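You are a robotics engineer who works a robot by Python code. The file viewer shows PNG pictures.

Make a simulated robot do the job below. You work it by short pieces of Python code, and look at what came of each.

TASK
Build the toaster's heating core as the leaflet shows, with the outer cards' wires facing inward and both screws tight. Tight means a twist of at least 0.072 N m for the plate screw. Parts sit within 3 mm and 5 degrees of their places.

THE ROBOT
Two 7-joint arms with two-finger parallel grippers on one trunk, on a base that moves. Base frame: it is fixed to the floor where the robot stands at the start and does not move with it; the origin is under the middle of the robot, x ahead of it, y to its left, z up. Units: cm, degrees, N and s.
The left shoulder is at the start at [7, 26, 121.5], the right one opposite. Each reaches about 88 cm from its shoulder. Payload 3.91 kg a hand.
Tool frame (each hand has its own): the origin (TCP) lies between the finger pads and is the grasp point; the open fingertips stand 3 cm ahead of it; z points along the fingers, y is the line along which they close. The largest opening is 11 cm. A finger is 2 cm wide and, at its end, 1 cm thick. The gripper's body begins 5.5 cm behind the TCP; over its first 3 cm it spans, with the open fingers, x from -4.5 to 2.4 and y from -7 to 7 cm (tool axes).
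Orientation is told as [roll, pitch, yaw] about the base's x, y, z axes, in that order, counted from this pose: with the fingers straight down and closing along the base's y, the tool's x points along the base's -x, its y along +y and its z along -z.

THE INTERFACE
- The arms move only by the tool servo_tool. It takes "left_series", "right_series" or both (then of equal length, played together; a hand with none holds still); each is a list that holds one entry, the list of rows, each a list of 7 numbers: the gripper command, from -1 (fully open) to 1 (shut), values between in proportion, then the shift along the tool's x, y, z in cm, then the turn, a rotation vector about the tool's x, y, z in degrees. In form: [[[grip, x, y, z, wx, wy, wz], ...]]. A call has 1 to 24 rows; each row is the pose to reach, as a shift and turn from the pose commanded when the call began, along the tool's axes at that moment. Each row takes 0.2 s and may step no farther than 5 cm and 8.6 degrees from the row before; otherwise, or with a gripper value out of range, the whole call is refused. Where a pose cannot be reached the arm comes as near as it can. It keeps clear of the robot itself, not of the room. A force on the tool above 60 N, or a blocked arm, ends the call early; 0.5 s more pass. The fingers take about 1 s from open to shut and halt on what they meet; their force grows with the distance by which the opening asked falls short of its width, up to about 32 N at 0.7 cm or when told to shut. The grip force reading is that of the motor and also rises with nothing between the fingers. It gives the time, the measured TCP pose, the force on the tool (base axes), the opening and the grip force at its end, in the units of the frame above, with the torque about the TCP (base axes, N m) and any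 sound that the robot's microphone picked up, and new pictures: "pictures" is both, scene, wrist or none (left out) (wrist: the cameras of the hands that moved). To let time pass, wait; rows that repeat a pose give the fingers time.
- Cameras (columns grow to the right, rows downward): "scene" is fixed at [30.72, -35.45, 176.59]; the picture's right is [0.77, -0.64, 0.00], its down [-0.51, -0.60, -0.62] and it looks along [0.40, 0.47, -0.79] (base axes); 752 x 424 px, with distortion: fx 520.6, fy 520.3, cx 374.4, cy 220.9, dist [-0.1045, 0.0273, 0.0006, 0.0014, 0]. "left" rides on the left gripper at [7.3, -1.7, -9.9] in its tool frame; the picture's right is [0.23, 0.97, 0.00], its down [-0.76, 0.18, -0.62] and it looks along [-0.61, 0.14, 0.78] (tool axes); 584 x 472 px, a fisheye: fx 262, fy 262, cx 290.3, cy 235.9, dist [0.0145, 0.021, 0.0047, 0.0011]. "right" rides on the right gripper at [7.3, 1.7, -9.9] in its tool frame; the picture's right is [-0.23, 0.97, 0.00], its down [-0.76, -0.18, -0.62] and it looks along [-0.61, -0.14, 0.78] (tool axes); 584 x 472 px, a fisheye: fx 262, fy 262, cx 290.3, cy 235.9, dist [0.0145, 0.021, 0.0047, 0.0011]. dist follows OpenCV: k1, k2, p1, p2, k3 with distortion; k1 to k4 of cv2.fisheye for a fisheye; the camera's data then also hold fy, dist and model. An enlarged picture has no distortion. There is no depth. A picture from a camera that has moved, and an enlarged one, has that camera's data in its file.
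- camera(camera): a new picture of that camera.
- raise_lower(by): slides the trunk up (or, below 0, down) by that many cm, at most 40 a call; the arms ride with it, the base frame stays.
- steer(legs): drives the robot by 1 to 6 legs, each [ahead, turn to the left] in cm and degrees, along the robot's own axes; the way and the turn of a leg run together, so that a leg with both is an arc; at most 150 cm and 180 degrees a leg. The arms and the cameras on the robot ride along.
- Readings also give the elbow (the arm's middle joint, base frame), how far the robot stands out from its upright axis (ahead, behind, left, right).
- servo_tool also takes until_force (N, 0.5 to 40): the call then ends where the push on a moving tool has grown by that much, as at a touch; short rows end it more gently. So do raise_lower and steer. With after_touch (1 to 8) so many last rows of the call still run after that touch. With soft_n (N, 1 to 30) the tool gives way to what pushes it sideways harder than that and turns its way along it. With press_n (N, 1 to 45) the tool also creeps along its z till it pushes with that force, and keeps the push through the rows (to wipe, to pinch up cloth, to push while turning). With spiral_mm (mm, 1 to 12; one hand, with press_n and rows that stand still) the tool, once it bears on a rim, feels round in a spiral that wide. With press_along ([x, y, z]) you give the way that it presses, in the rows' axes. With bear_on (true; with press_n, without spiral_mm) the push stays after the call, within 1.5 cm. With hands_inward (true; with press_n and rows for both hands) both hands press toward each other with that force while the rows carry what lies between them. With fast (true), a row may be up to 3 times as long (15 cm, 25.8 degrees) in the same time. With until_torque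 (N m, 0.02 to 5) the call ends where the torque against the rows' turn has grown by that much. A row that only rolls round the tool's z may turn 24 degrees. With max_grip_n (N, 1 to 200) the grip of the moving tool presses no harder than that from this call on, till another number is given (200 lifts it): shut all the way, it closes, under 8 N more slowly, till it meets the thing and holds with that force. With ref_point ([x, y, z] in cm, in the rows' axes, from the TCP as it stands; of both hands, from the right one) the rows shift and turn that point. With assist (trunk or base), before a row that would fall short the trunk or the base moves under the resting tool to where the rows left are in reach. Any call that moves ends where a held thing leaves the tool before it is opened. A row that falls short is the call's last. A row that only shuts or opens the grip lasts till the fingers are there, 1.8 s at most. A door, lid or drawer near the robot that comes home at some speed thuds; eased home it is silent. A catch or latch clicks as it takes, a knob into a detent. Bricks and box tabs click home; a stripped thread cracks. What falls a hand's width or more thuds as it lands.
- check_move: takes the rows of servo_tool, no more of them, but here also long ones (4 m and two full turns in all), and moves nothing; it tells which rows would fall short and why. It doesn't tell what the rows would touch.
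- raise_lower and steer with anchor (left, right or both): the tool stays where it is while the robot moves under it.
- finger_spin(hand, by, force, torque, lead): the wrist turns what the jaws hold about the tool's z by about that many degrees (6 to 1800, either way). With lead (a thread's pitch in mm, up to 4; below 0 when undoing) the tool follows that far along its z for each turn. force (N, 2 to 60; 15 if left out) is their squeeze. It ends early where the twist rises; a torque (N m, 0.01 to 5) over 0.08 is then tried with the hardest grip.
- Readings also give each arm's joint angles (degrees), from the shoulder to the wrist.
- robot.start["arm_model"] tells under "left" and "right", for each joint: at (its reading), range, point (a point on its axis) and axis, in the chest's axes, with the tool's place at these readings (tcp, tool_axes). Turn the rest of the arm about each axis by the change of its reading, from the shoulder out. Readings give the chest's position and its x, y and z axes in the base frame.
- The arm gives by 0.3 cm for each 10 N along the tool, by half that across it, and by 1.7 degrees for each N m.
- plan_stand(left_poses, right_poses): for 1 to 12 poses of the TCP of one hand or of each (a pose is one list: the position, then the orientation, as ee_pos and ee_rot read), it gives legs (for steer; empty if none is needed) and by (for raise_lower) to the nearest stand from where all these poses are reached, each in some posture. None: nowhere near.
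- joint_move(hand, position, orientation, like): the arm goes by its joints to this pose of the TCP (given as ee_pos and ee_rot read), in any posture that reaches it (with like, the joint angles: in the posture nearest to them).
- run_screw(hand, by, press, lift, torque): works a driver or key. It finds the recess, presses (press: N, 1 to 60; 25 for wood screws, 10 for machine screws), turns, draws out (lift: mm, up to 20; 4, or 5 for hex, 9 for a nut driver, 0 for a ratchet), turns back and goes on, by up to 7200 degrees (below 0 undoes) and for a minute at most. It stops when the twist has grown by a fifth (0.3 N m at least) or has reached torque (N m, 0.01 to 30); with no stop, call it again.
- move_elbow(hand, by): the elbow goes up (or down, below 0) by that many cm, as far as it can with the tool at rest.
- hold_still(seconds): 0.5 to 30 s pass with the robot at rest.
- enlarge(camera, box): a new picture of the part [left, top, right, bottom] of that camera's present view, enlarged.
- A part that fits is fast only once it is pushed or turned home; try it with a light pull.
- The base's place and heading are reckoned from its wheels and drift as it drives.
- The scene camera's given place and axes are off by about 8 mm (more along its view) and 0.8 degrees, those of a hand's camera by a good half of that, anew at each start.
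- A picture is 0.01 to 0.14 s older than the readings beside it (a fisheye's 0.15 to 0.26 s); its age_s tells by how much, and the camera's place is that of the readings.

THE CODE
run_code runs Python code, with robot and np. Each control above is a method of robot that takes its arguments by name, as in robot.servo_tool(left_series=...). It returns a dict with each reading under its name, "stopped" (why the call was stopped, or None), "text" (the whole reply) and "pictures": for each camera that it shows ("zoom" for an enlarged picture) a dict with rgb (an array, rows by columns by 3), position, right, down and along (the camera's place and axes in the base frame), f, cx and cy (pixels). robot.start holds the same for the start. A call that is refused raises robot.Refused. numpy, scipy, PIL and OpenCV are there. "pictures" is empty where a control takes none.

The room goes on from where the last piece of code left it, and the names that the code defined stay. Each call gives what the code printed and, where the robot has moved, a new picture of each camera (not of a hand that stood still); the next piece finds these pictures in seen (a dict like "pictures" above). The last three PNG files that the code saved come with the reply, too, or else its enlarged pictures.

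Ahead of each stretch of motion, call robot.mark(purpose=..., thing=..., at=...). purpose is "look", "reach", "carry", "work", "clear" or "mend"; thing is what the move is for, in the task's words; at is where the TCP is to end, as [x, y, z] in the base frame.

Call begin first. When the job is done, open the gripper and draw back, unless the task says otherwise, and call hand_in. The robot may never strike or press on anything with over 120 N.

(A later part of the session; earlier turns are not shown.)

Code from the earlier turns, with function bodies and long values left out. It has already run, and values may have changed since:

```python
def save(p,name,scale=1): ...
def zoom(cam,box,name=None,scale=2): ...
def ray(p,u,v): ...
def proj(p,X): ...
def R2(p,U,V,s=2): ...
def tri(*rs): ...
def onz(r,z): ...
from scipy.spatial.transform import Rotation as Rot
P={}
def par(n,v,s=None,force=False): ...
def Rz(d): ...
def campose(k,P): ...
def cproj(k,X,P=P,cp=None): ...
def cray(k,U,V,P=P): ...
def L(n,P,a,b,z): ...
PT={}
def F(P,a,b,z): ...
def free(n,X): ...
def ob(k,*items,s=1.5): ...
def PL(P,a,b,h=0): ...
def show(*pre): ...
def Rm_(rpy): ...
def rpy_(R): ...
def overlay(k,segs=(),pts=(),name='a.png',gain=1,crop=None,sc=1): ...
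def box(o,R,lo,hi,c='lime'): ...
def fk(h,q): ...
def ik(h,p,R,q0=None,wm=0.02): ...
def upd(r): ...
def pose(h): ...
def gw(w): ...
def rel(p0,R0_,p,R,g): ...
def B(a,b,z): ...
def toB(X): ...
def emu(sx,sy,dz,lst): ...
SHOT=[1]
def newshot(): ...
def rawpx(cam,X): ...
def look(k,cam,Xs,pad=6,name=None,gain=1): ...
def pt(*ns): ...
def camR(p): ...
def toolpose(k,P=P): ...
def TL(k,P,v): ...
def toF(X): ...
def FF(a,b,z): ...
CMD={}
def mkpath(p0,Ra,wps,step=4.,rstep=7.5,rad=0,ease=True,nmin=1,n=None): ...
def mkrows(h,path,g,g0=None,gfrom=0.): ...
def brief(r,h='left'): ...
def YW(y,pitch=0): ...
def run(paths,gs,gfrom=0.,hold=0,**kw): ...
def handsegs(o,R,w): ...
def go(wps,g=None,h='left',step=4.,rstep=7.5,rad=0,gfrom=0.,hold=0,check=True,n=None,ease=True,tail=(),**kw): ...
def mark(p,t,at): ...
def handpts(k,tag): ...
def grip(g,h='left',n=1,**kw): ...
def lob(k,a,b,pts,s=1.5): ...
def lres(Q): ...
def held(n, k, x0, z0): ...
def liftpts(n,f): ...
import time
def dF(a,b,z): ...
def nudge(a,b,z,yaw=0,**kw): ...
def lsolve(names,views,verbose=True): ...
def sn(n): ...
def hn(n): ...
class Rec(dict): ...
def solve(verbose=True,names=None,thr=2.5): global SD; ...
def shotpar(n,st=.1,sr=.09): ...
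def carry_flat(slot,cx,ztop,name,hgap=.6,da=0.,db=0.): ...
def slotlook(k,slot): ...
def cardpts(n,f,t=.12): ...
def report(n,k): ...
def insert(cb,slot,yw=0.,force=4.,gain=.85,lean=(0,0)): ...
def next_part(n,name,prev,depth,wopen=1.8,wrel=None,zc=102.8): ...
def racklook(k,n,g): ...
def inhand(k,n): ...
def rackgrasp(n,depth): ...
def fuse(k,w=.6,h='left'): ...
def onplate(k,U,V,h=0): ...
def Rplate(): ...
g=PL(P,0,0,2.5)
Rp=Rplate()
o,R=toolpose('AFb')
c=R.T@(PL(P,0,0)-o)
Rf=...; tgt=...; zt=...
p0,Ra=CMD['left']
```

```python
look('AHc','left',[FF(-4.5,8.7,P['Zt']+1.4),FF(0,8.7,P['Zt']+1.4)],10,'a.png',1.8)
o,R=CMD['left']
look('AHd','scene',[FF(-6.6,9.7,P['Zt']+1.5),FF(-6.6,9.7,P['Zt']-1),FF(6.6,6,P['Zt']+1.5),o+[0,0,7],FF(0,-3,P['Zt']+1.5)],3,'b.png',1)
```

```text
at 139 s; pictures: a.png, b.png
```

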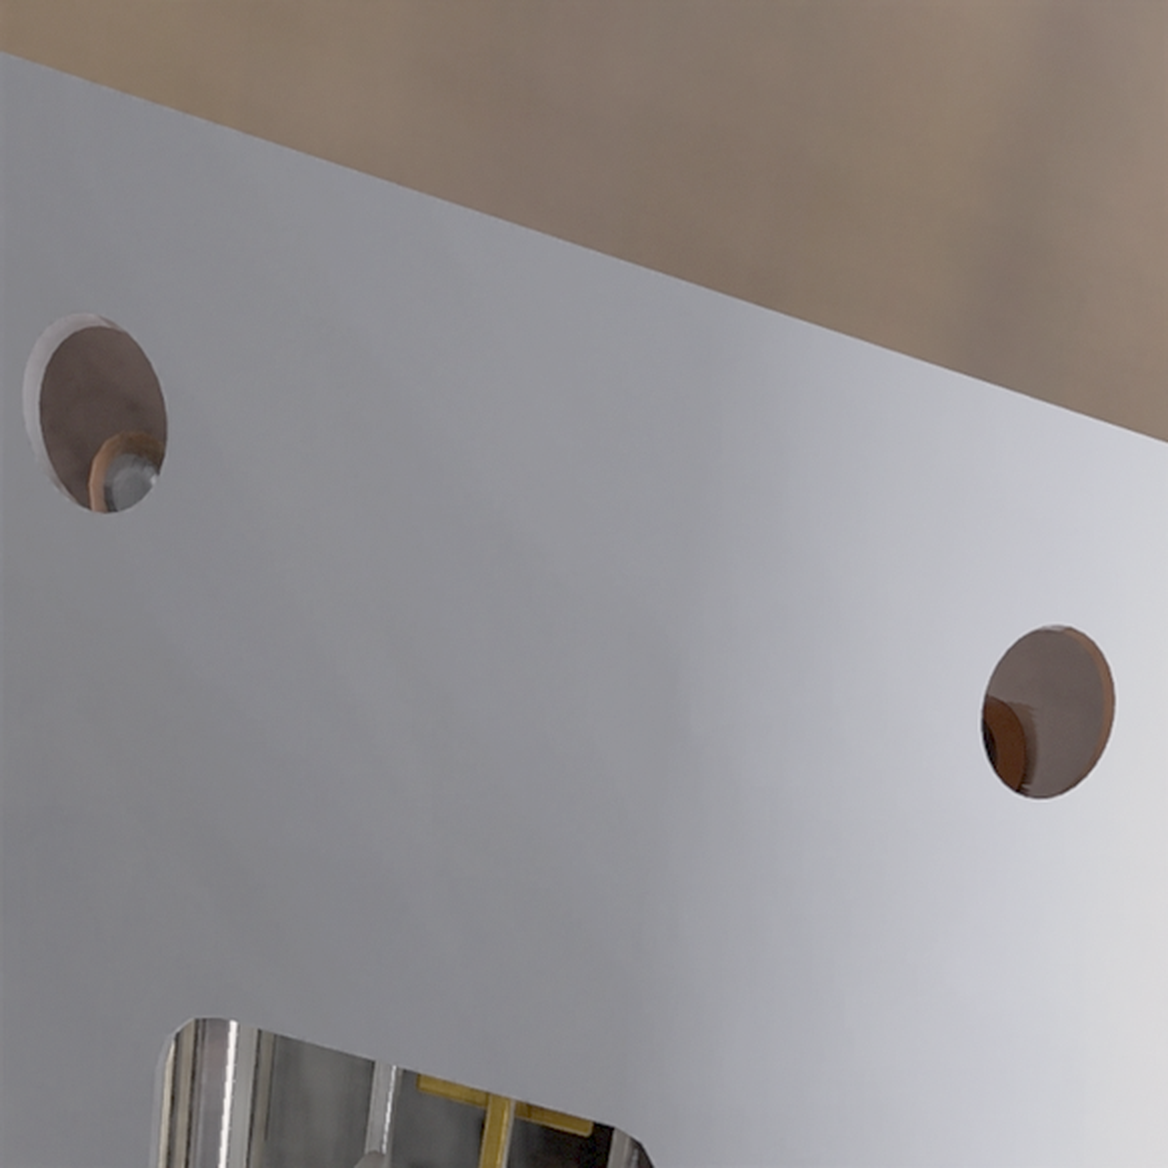

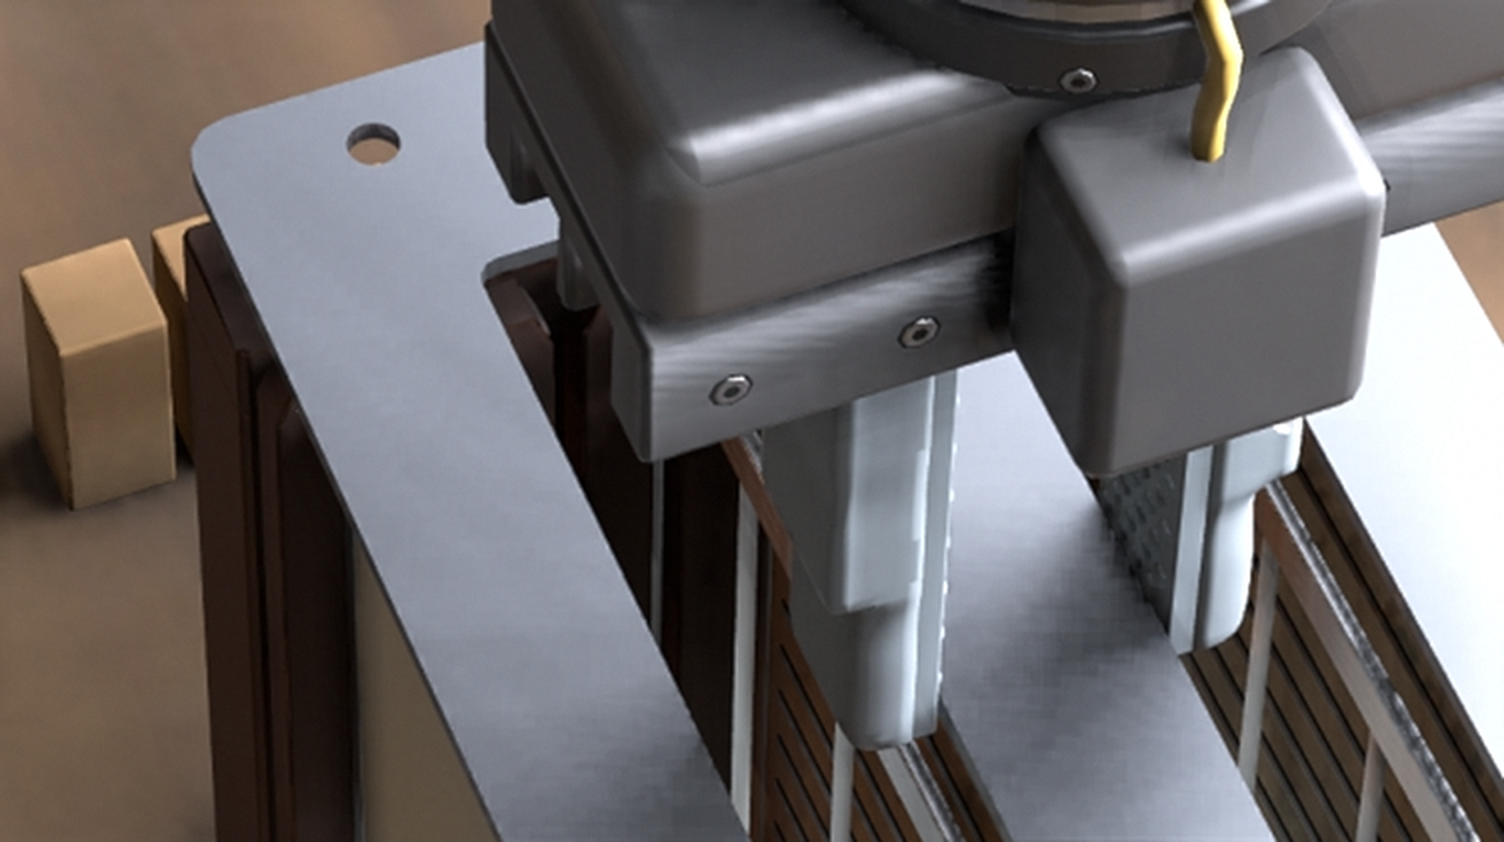

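```python
shotpar(54)
for n in('Ga','Gb','Gr'): par(n,0,.05 if n!='Gr' else .2)
def G(P,a,b,z):
    v=Rz(P['Gr'])@np.array([a,b,0]);return F(P,v[0]+P['Ga'],v[1]+P['Gb'],z)
for s,sn_ in((1,'L'),(-1,'R')):
    PT['Ghole'+sn_]=lambda P,s=s:G(P,0,s*P['Bh'],P['Zt'])
    for t,tn in((1,'f'),(-1,'n')):
        PT['Gpin'+sn_+tn]=lambda P,s=s,t=t:G(P,t*P['Ap'],s*P['Bh'],P['Zt']+P['Hp'])
        PT['Gco'+sn_+tn]=lambda P,s=s,t=t:G(P,t*P['Aw'],s*P['Bo'],P['Zt'])
ob('AEd',('GpinLn',418,160),('GholeL',594,123),('GpinLf',765,55),('GpinRn',703,746),('GholeR',892,695),('GpinRf',1080,616),s=1.5)
ob('wr2',('GholeR',761,430),('GpinRn',332,544),('GpinRf',1189,248),s=2)
HP=held('HP','AHa',.02,2.43)
for s,sn_ in((1,'L'),(-1,'R')):
    for t,tn in((1,'f'),(0,'m'),(-1,'n')): PT['HP'+sn_+tn]=lambda P,s=s,t=t:HP(P,t*P['Ap'],s*P['Bh'],0)
ob('AHa',('HPLn',74,473),('HPLm',567,627),('HPLf',1000,763),s=2)
ob('AHc',('HPLn',95,412),('HPLm',1048,712),('GpinLn',130,489),s=3)
ob('AHb',('HPRn',395,567),('HPRm',798,432),('HPRf',1193,299),s=2)
handpts('AHa','hAH')
ob('AHd',('HPLn',373,144),('hAHa',730,389),('hAHb',919,332),s=2)
solve();show('HP','G')
o,R=toolpose('AHa');print(toF(o),rpy_(R),'cmd',toF(CMD['left'][0]))
E={}
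for n in('Ln','Lf','Rn','Rf'): E[n]=toF(PT['HP'+n](P))-toF(PT['Gpin'+n](P));print(n,E[n])
```

```text
rms 0.669969336068999
  big ('wr', 'coRn', 167, 736, 2) [ 2.1  -4.64]
  big ('H1v', 'holeL', 852, 570, 2) [ 7.83 -0.63]
  big ('H1v', 'pinLn', 282, 356, 2) [-5.12 -5.09]
  big ('H2v', 'H2tiR', 700, 169, 2) [-4.47 -5.4 ]
  big ('I2', 'H2etoR', 718, 282, 2) [4.96 3.8 ]
  big ('Ma', 'g2L', 922, 506, 3) [11.43  2.66]
Ga=-0.07±0.01; Gb=-0.01±0.01; Gr=0.15±0.07; HPx=0.07±0.01; HPy=-0.02±0.01; HPz=2.41±0.04; HPrx=-0.21±0.24; HPry=0.14±0.14; HPrz=0.02±0.07
[ -0.08   0.05 101.1 ] [  -0.05    0.28 -108.88] cmd [ -0.    -0.02 101.02]
Ln [0.04 0.17 0.96]
Lf [0.04 0.1  0.99]
Rn [-0.08  0.17  0.84]
Rf [-0.08  0.1   0.86]
at 139 s; pictures: none, as the robot has not moved
```

```python
p0,Ra=CMD['left']
dR=Rz(.38)@Rot.from_rotvec(np.radians(-.35)*dF(1,0,0)).as_matrix()
r=go([(p0+dF(.02,-.12,-.48),dR@Ra)],n=2,ease=False);time.sleep(.4)
look('AIa','left',[FF(-4.5,8.7,P['Zt']+1.),FF(4.5,8.7,P['Zt']+1.)],12,'a.png',1.6)
look('AIb','scene',[FF(-6.6,-9.7,P['Zt']-.5),FF(6.6,-9.7,P['Zt']-.5),FF(-6.6,-6,P['Zt']+1.5),FF(6.6,-6,P['Zt']+1.5)],2,'b.png',.9);print(SHOT)
```

```text
t 139.7 stopped: None | pos [  0.06  -0.19 100.75] rot [0.3, -0.3, -108.5] F [-0.6, 0.2, -2.3] T [0.02, 0.05, 0.02] w 2.62 gf 32.2 q [112.4, 29.8, -113.2, 120.8, -69.9, 10.6, 88.8] chest z 122.52
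   > left joints allow a turn about the tool's z of: [260.0, -80.0]
[55]
at 140 s; pictures: scene, left, a.png, b.png
```

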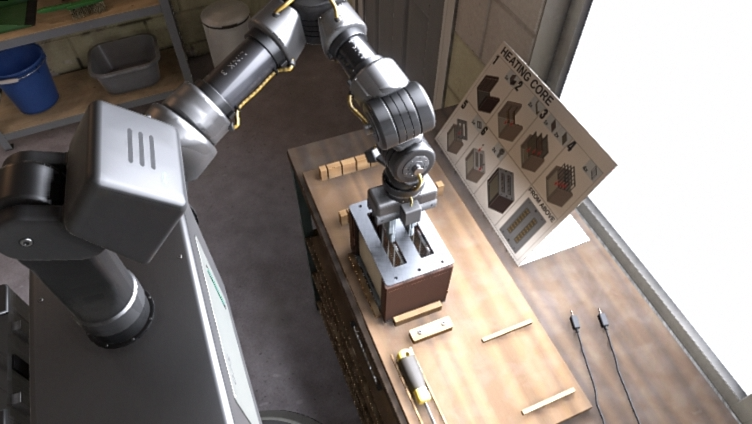

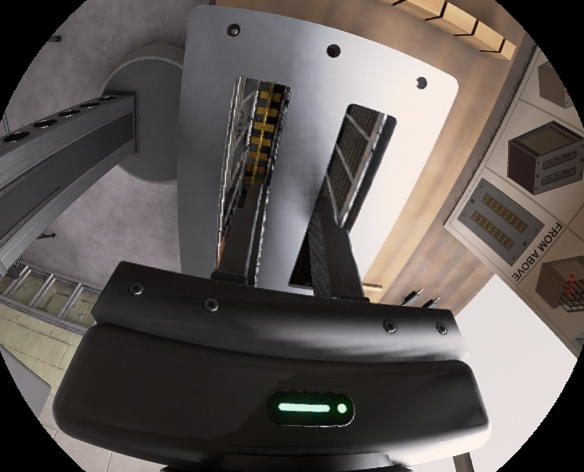

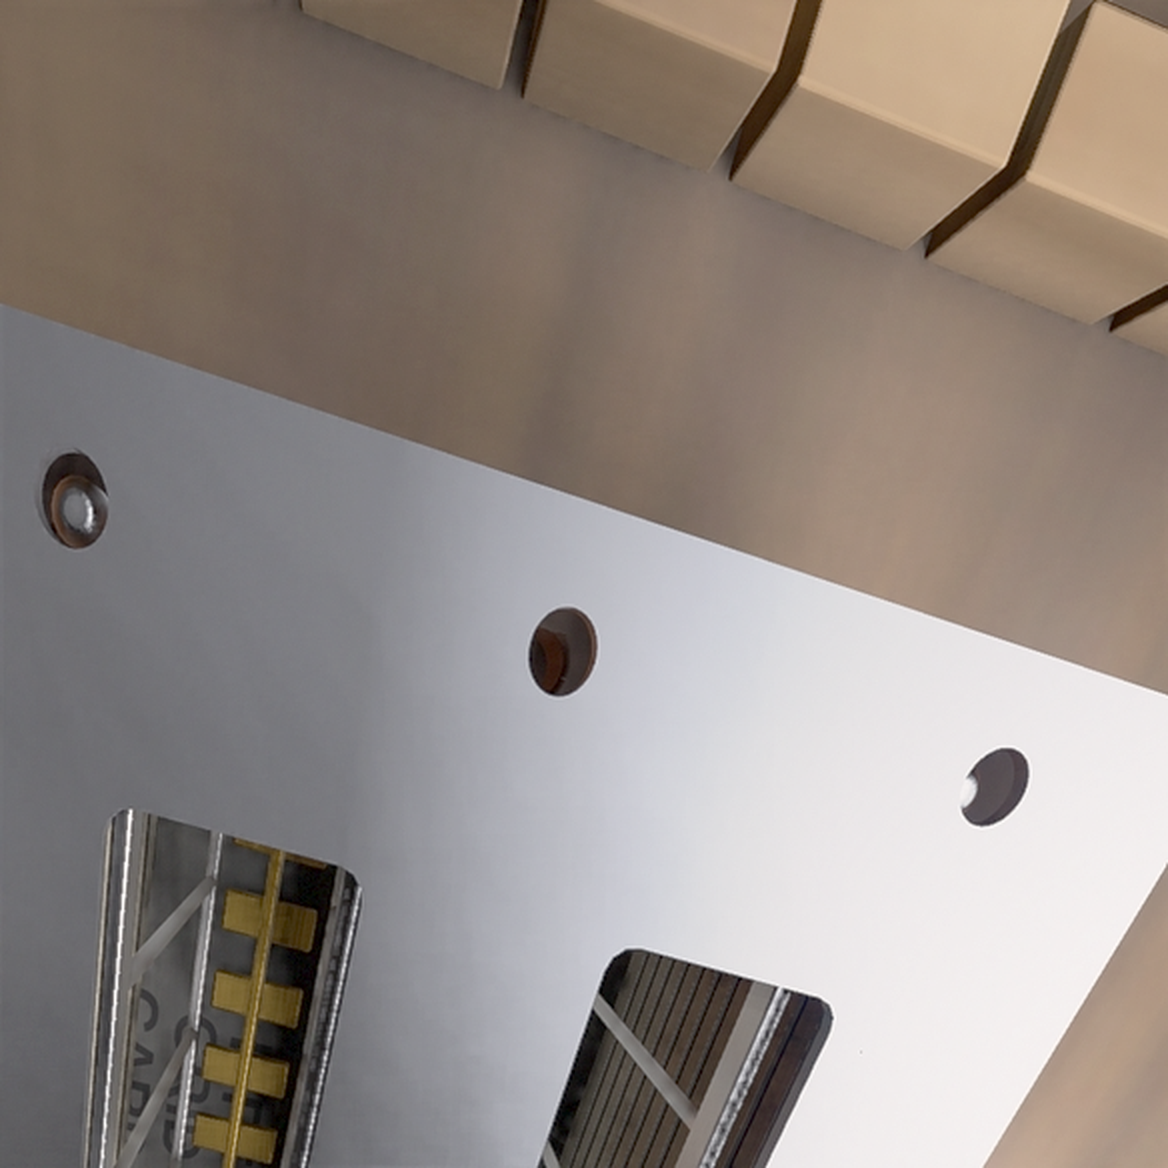

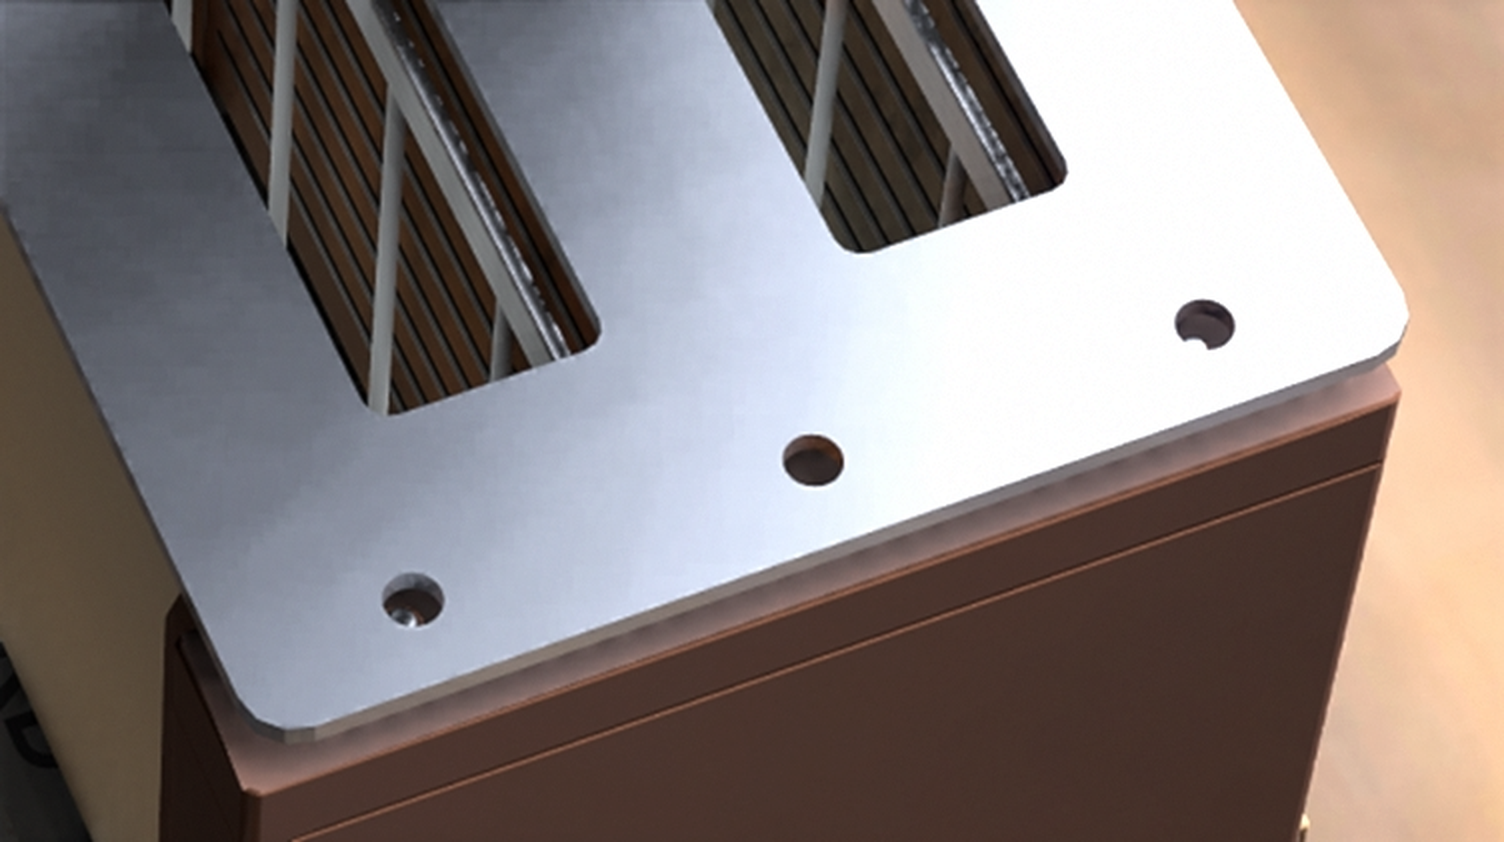

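```python
shotpar(55)
for s,sn_ in((1,'L'),(-1,'R')):
    for t,tn in((1,'f'),(0,'m'),(-1,'n')): PT['HQ'+sn_+tn]=lambda P,s=s,t=t:HP(P,t*P['Ap'],s*P['Bh'],0,k='AIa')
ob('AIa',('HQLn',71,498),('HQLm',563,651),('HQLf',994,786),('GpinLn',79,511),('GpinLf',965,793),s=2)
ob('AIb',('HQRn',413,600),('HQRm',813,460),('HQRf',1205,324),('GpinRn',404,620),('GpinRf',1196,349),s=2)
lsolve(sn(55),('AIa','AIb'))
E={}
for n in('Ln','Lf','Rn','Rf'): E[n]=toF(PT['HQ'+n](P))-toF(PT['Gpin'+n](P));print(n,E[n])
m=np.mean(list(E.values()),0);fuse('AIa',.7)
if max(np.linalg.norm(e[:2]) for e in E.values())<.13:
    p0,Ra=CMD['left'];D=m[2]+P['Hp']-.3+.22
    rows=[rel(p0,Ra,p0+dF(-m[0]*.6,-m[1]*.6,-z),Ra,1.) for z in np.linspace(.1,D,7)]
    r=upd(robot.servo_tool(left_series=[rows],until_force=5));newshot();brief(r)
    pc=p0+dF(-m[0]*.6,-m[1]*.6,-D+(.2 if r['stopped'] else 0));CMD['left']=(pc,Ra);print(pc[2]);time.sleep(.3)
    look('AJa','left',[FF(-4.5,8.7,P['Zt']+.3),FF(4.5,8.7,P['Zt']+.3)],12,'a.png',1.4)
    look('AJb','scene',[FF(-6.6,-9.7,P['Zt']-.5),FF(6.6,-9.7,P['Zt']-.5),FF(-6.6,-6,P['Zt']+1.5),FF(6.6,-6,P['Zt']+1.5)],2,'b.png',.9);print(SHOT)
```

```text
rms 0.7293639755424304
Ln [0.02 0.04 0.33]
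Lf [0.02 0.07 0.41]
Rn [0.08 0.04 0.31]
Rf [0.07 0.07 0.39]
t 141.7 stopped: stopped in row 7 (left hand): the force on the tool changed by as much as was asked; the commanded pose now lies on the row's line, as far along as the tool got | pos [-0.1  -0.22 99.93] rot [0.2, -0.4, -108.4] F [-0.2, 0.9, 0.3] T [0.01, 0.0, 0.01] w 2.62 gf 32.2 q [111.5, 29.7, -113.3, 120.7, -69.7, 9.6, 88.7] chest z 122.51
   > left joints allow a turn about the tool's z of: [260.0, -80.0]
   > stopped in row 7 (left hand): the force on the tool changed by as much as was asked; the commanded pose now lies on the row's line, as far along as the tool got
99.80445369192564
[56]
at 142 s; pictures: scene, left, a.png, b.png
```

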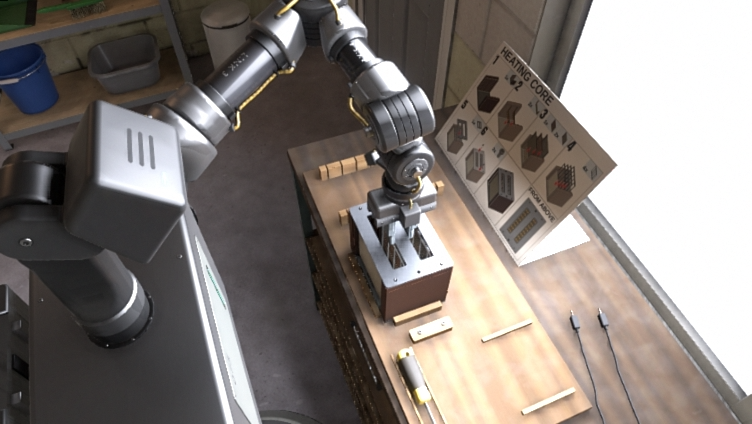

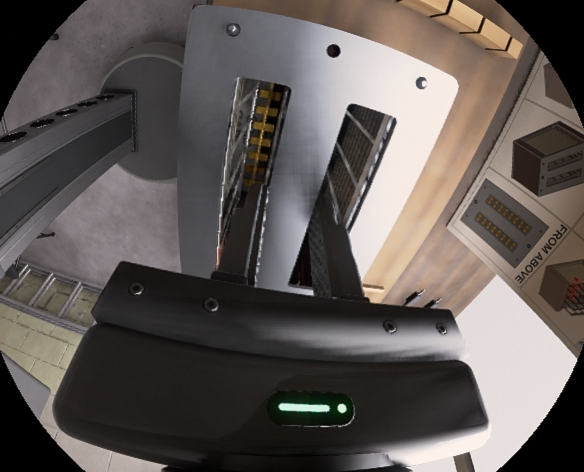

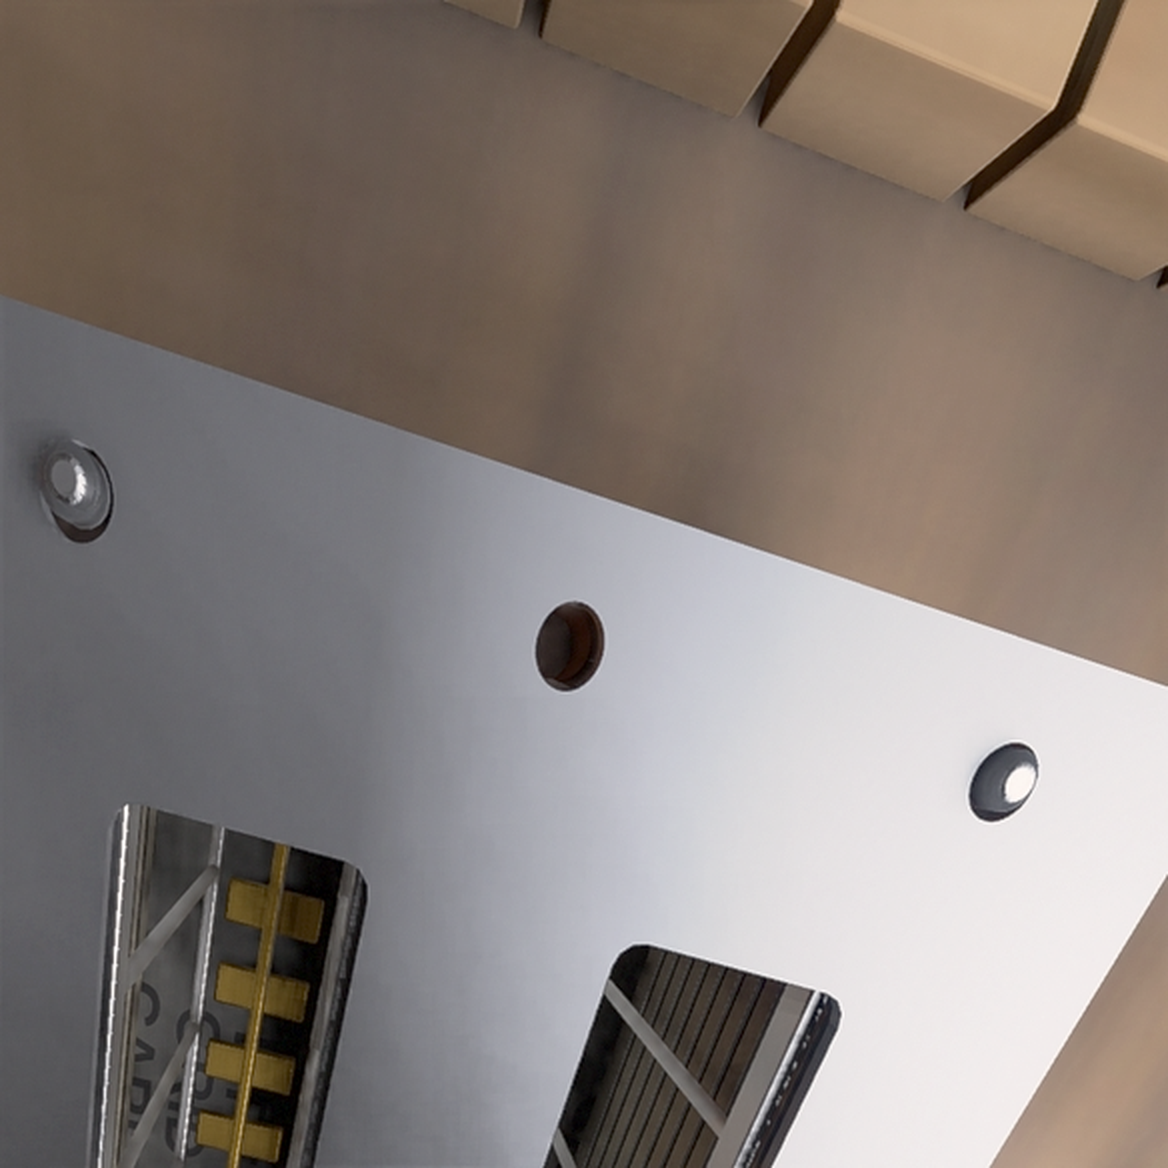

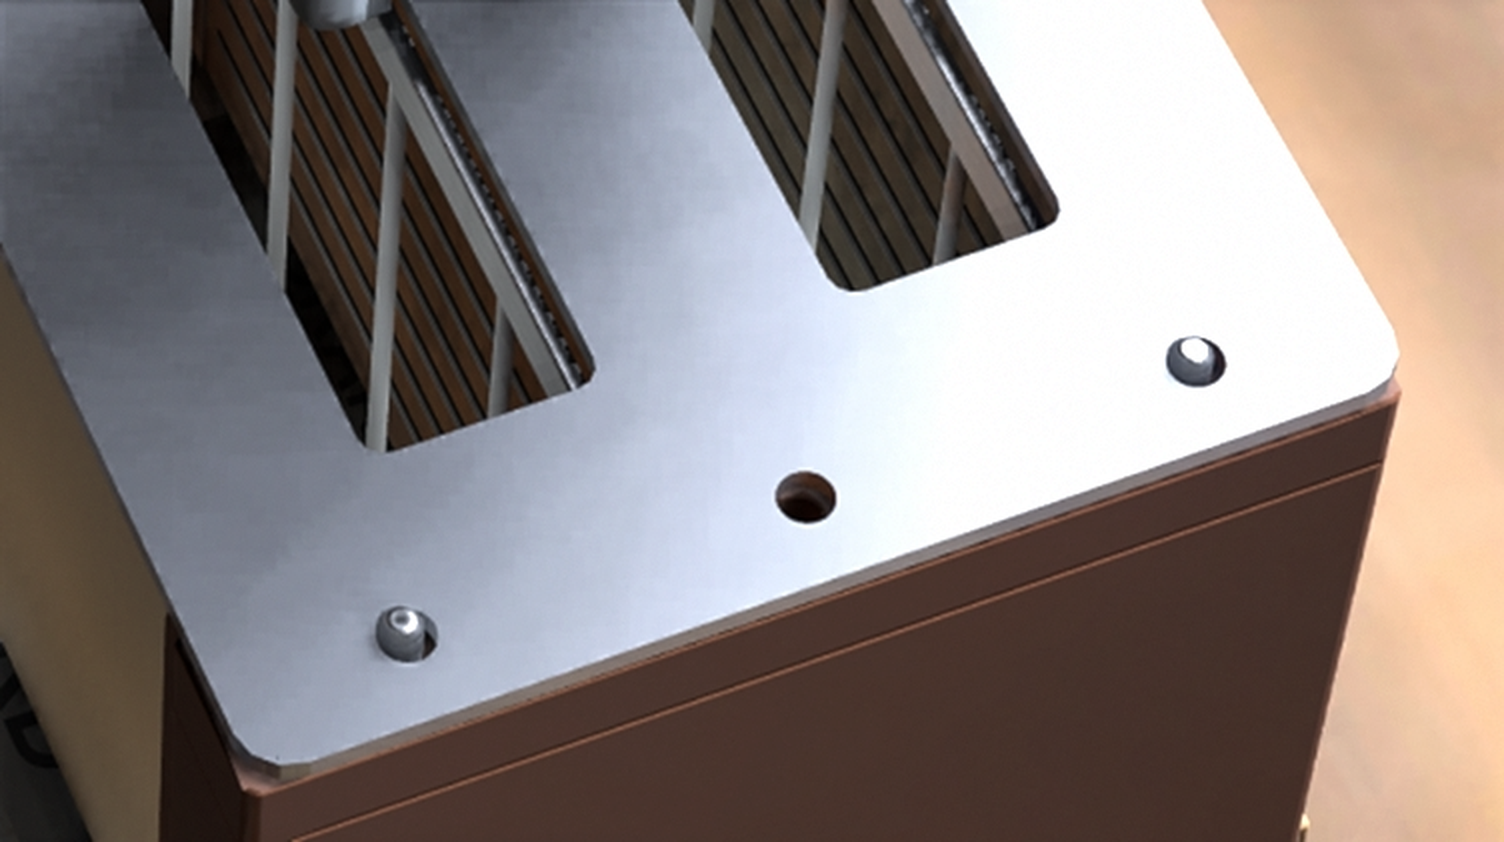

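```python
X,e=tri(cray('AD',884,341),cray('AEb',209,190),cray('AFb',190,178));print('block top',toF(X),e)
X2,e=tri(cray('AD',862,415),cray('AEb',207,237),cray('AFb',193,243));print('block bottom',toF(X2),e)
print(toF(PT['scrN'](P)),toF(PT['scrF'](P)),P['Zb'])
pc,Ra=CMD['left'];o,R=toolpose('AJa');CMD['left']=(pc,Rot.from_matrix([R,pose('left')[1]]).mean().as_matrix());pc,Ra=CMD['left']
mark('clear','top plate',pc+[0,0,3])
r=grip(gw(3.8))
Rf=YW(P['Fr']-90);s=PT['scrF'](P)
mark('reach','first screw',np.r_[s[:2],X[2]+3.05])
pre=np.r_[s[:2],95.5]
r=go([(np.r_[pc[:2],102.8],Ra),(np.r_[s[:2],102.6],Rf),(pre,Rf)],g=gw(1.8),gfrom=.35,step=3.0,rad=[1.6,2.2]);time.sleep(.4)
print(toF(pre),SHOT)
look('AKa','left',pt('scrN','scrF')+[FF(0,-8.7,P['Zt']+.3),FF(4.5,-8.7,P['Zt']+.3)],14,'a.png',1.1)
look('AKb','scene',pt('scrN','scrF')+[pre+[0,0,7],pre],6,'b.png',1)
look('AKc','scene',pt('coRn','coRf','coLn','coLf'),2,'c.png')
```

```text
block top [  5.02 -15.72  85.07] [0.01 0.   0.01]
block bottom [  5.   -15.73  83.55] [0. 0. 0.]
[ -1.55 -14.56  85.62] [  3.48 -14.54  85.55] 83.58102831937164
t 142.5 stopped: None | pos [  0.07  -0.18 100.05] rot [0.2, -0.4, -108.4] F [0.2, -0.8, 0.1] T [0.0, 0.01, -0.03] w 3.85 gf 0.1 q [111.5, 29.6, -113.3, 120.4, -69.7, 9.7, 88.5] chest z 122.52
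   > left_mean force: [0.16, 0.3, 0.5]
   > right_mean force: [0.17, -0.2, -0.02]
   > left joints allow a turn about the tool's z of: [260.0, -80.0]
t 145.0 stopped: None | pos [  3.52 -14.67  95.7 ] rot [-0.1, 0.3, -108.4] F [-0.2, -0.4, -0.4] T [0.01, 0.0, 0.03] w 1.82 gf 0.0 q [104.2, 6.4, -112.7, 100.0, -67.2, 10.5, 92.5] chest z 122.49
   > left joints allow a turn about the tool's z of: [270.0, -80.0]
[  3.48 -14.54  95.5 ] [58]
at 145 s; pictures: scene, left, a.png, b.png, c.png
```

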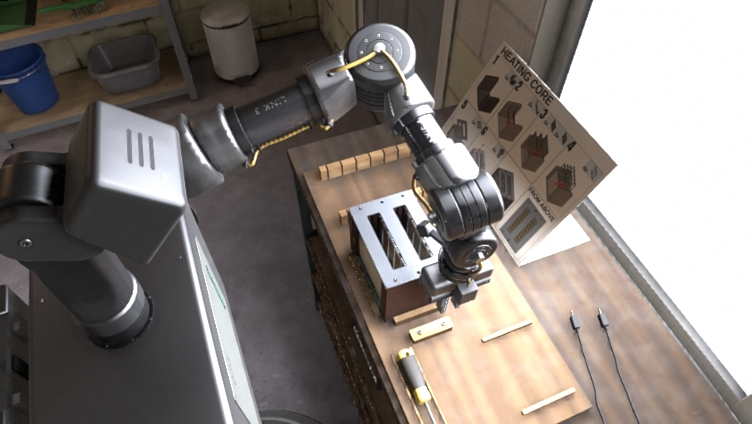

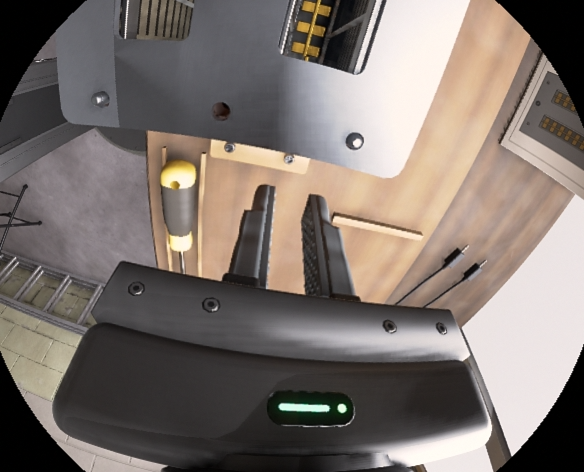

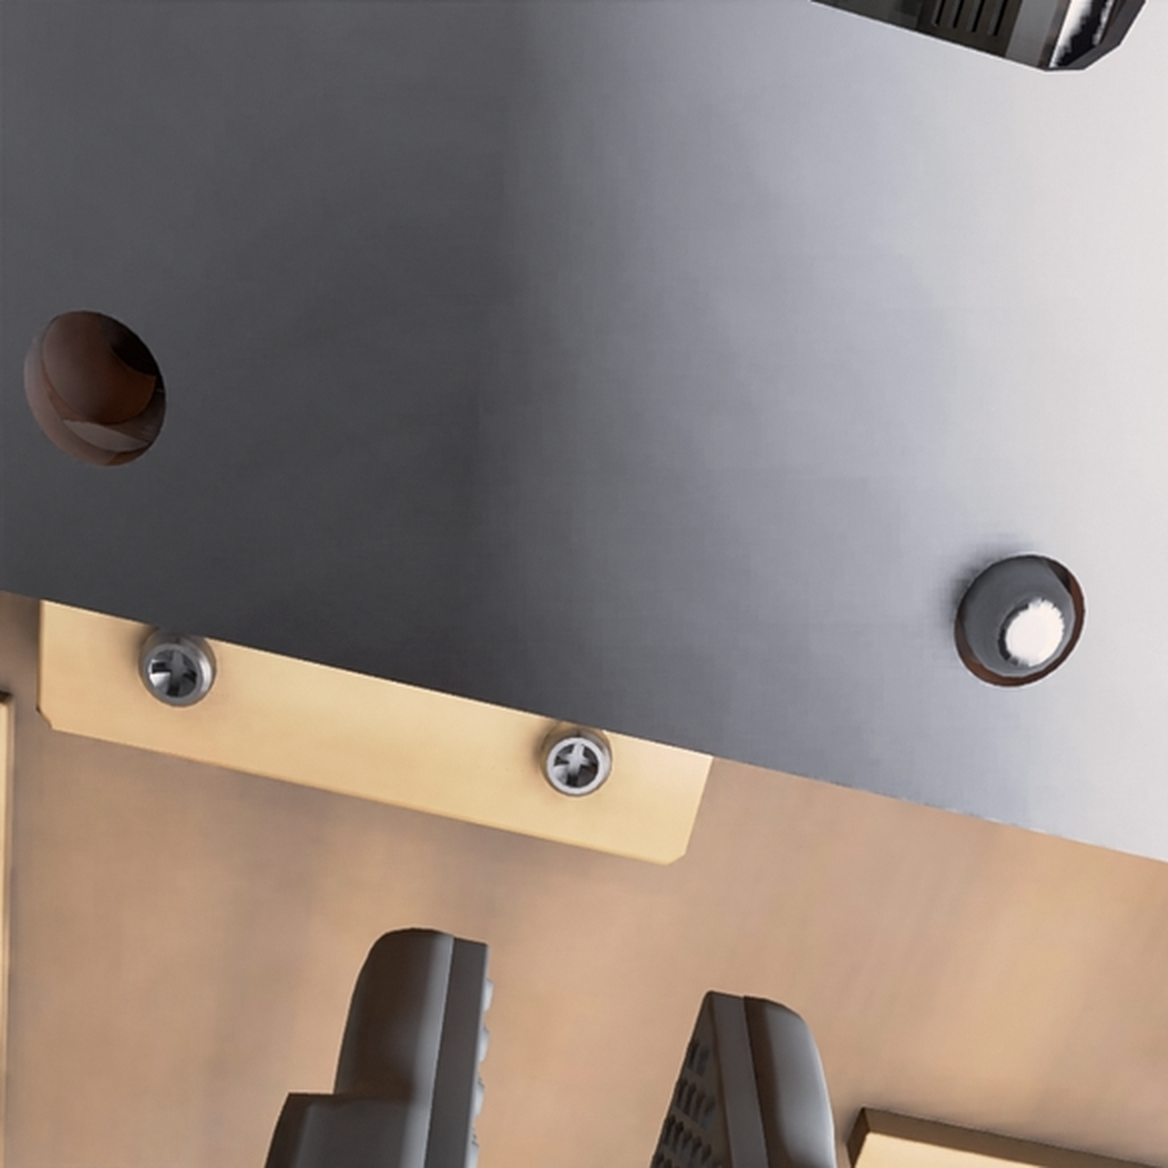

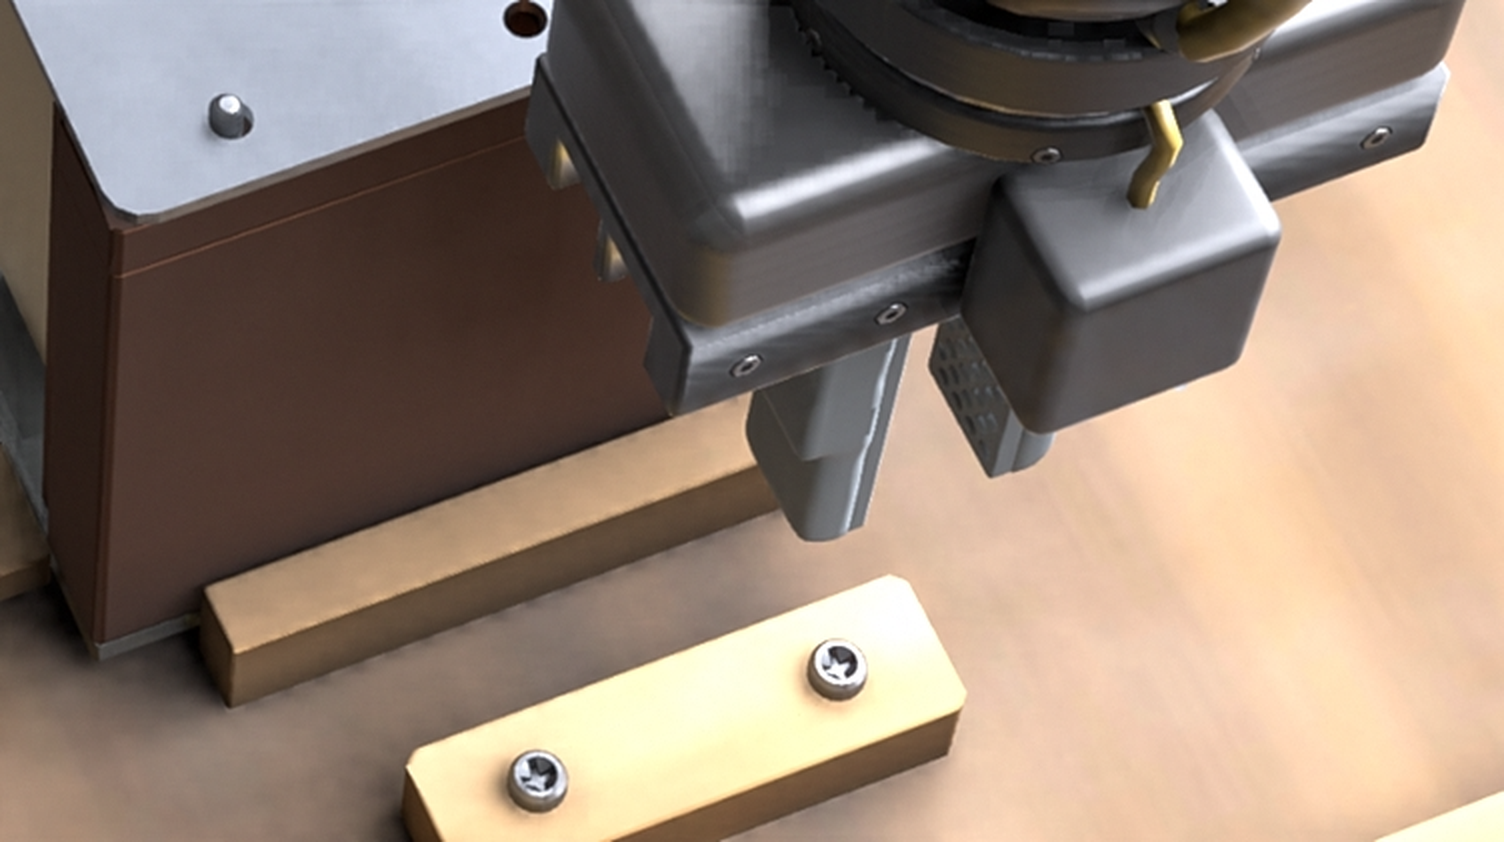

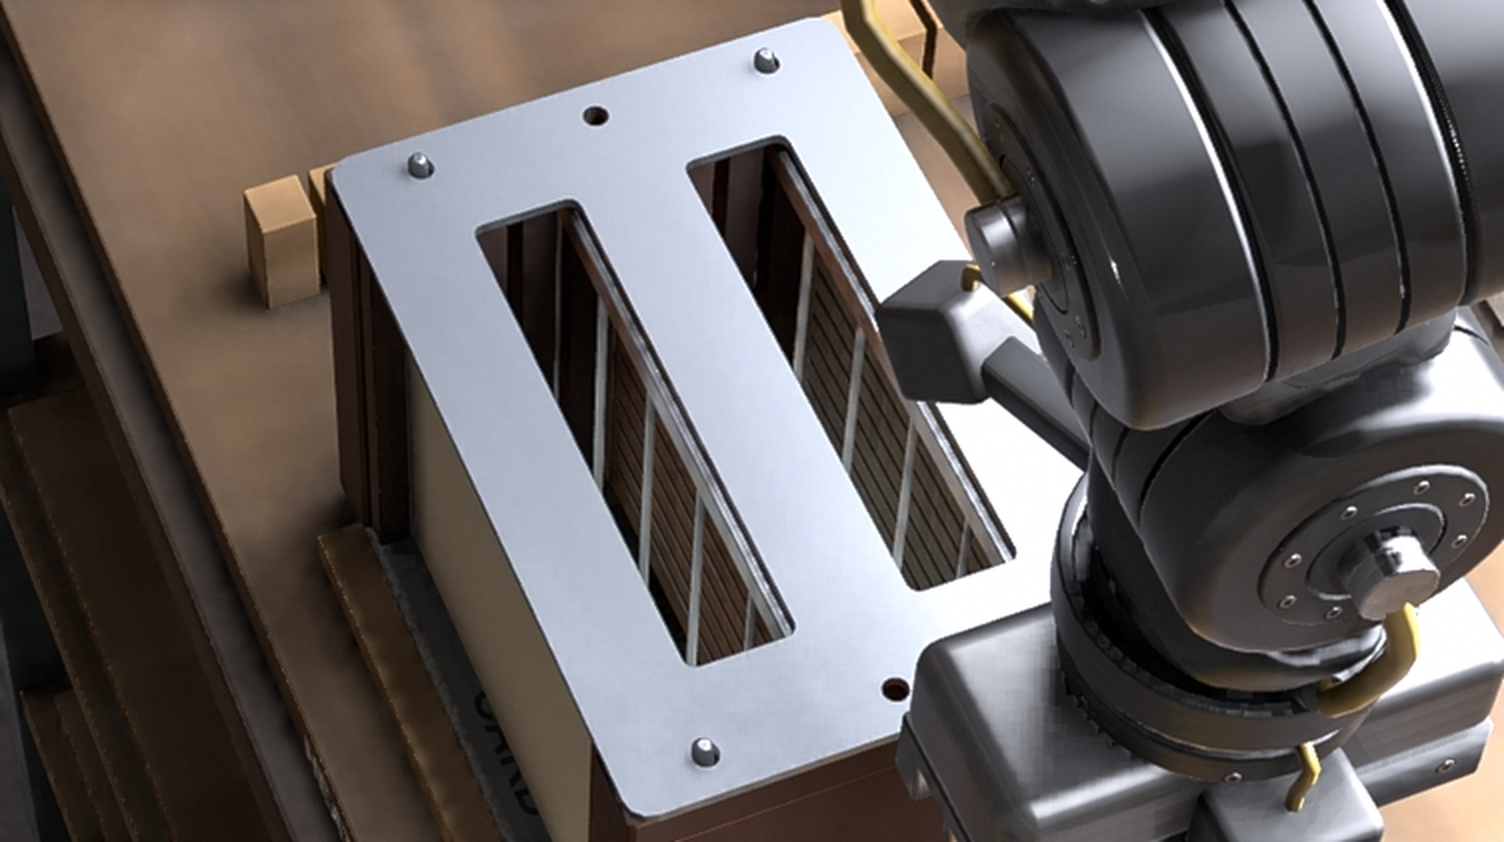

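```python
shotpar(58)
free('blk',X)
ob('AD',('blk',884,341),s=2);ob('AEb',('blk',209,190),s=2);ob('AFb',('blk',190,178),s=2)
ob('AKa',('scrN',174,671),('scrF',575,767),('GpinRf',1033,634),('blk',667,865),s=2)
handpts('AKa','hAK');PT['tipAK']=lambda P:TL('AKa',P,[-P['fw'],.91,P['fz']])
ob('AKb',('hAKa',746,366),('hAKb',891,313),('hAKd',1377,138),('tipAK',991,479),('scrN',539,773),('scrF',839,661),('GpinRn',229,103),s=2)
solve();show('scr','blk','G')
o,R=toolpose('AKa');print(toF(o),rpy_(R),'cmd',toF(CMD['left'][0]));fuse('AKa',.9)
s=PT['scrF'](P);print(toF(s),toF(PT['scrN'](P)))
g=np.r_[s[:2],P['blk_2']+3.14]
r=go([(g+[0,0,.9],Rf),(g,Rf)],step=1.0,until_force=3);time.sleep(.4);print(toF(g),SHOT)
look('ALb','scene',pt('scrN','scrF')+[g+[0,0,7],g],6,'b.png',1)
look('ALc','scene',[FF(-4.5,-9,P['Zt']),FF(4.5,-9,P['Zt']),FF(2,-4,P['Zt']+2)],4,'c.png')
```

```text
rms 0.6701628022049203
  big ('wr', 'coRn', 167, 736, 2) [ 2.07 -4.75]
  big ('H1v', 'holeL', 852, 570, 2) [ 7.76 -0.61]
  big ('H1v', 'pinLn', 282, 356, 2) [-5.09 -5.02]
  big ('H2v', 'H2tiR', 700, 169, 2) [-4.44 -5.39]
  big ('I2', 'H2etoR', 718, 282, 2) [5.   3.83]
  big ('Ma', 'g2L', 922, 506, 3) [11.24  2.64]
scrN_0=65.80±0.03; scrN_1=-9.19±0.03; scrN_2=85.54±0.06; scrF_0=70.54±0.03; scrF_1=-10.80±0.03; scrF_2=85.57±0.06; Ga=-0.07±0.01; Gb=-0.00±0.01; Gr=0.12±0.05; blk_0=71.61±0.03; blk_1=-12.42±0.03; blk_2=85.12±0.06
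[  3.56 -14.61  95.58] [  -0.11    0.43 -108.36] cmd [  3.49 -14.54  95.5 ]
[  3.49 -14.54  85.57] [ -1.52 -14.53  85.54]
t 148.8 stopped: stopped in row 9 (left hand): the force on the tool changed by as much as was asked; the commanded pose now lies on the row's line, as far along as the tool got | pos [  3.5  -14.73  88.42] rot [0.1, -0.2, -108.9] F [0.8, -0.6, 1.0] T [-0.01, -0.03, 0.02] w 1.82 gf 0.0 q [96.0, 5.5, -116.0, 96.1, -63.8, 3.3, 89.3] chest z 122.48
   > left joints allow a turn about the tool's z of: [270.0, -90.0]
   > stopped in row 9 (left hand): the force on the tool changed by as much as was asked; the commanded pose now lies on the row's line, as far along as the tool got
[  3.49 -14.54  88.26] [59]
at 149 s; pictures: scene, left, b.png, c.png
```

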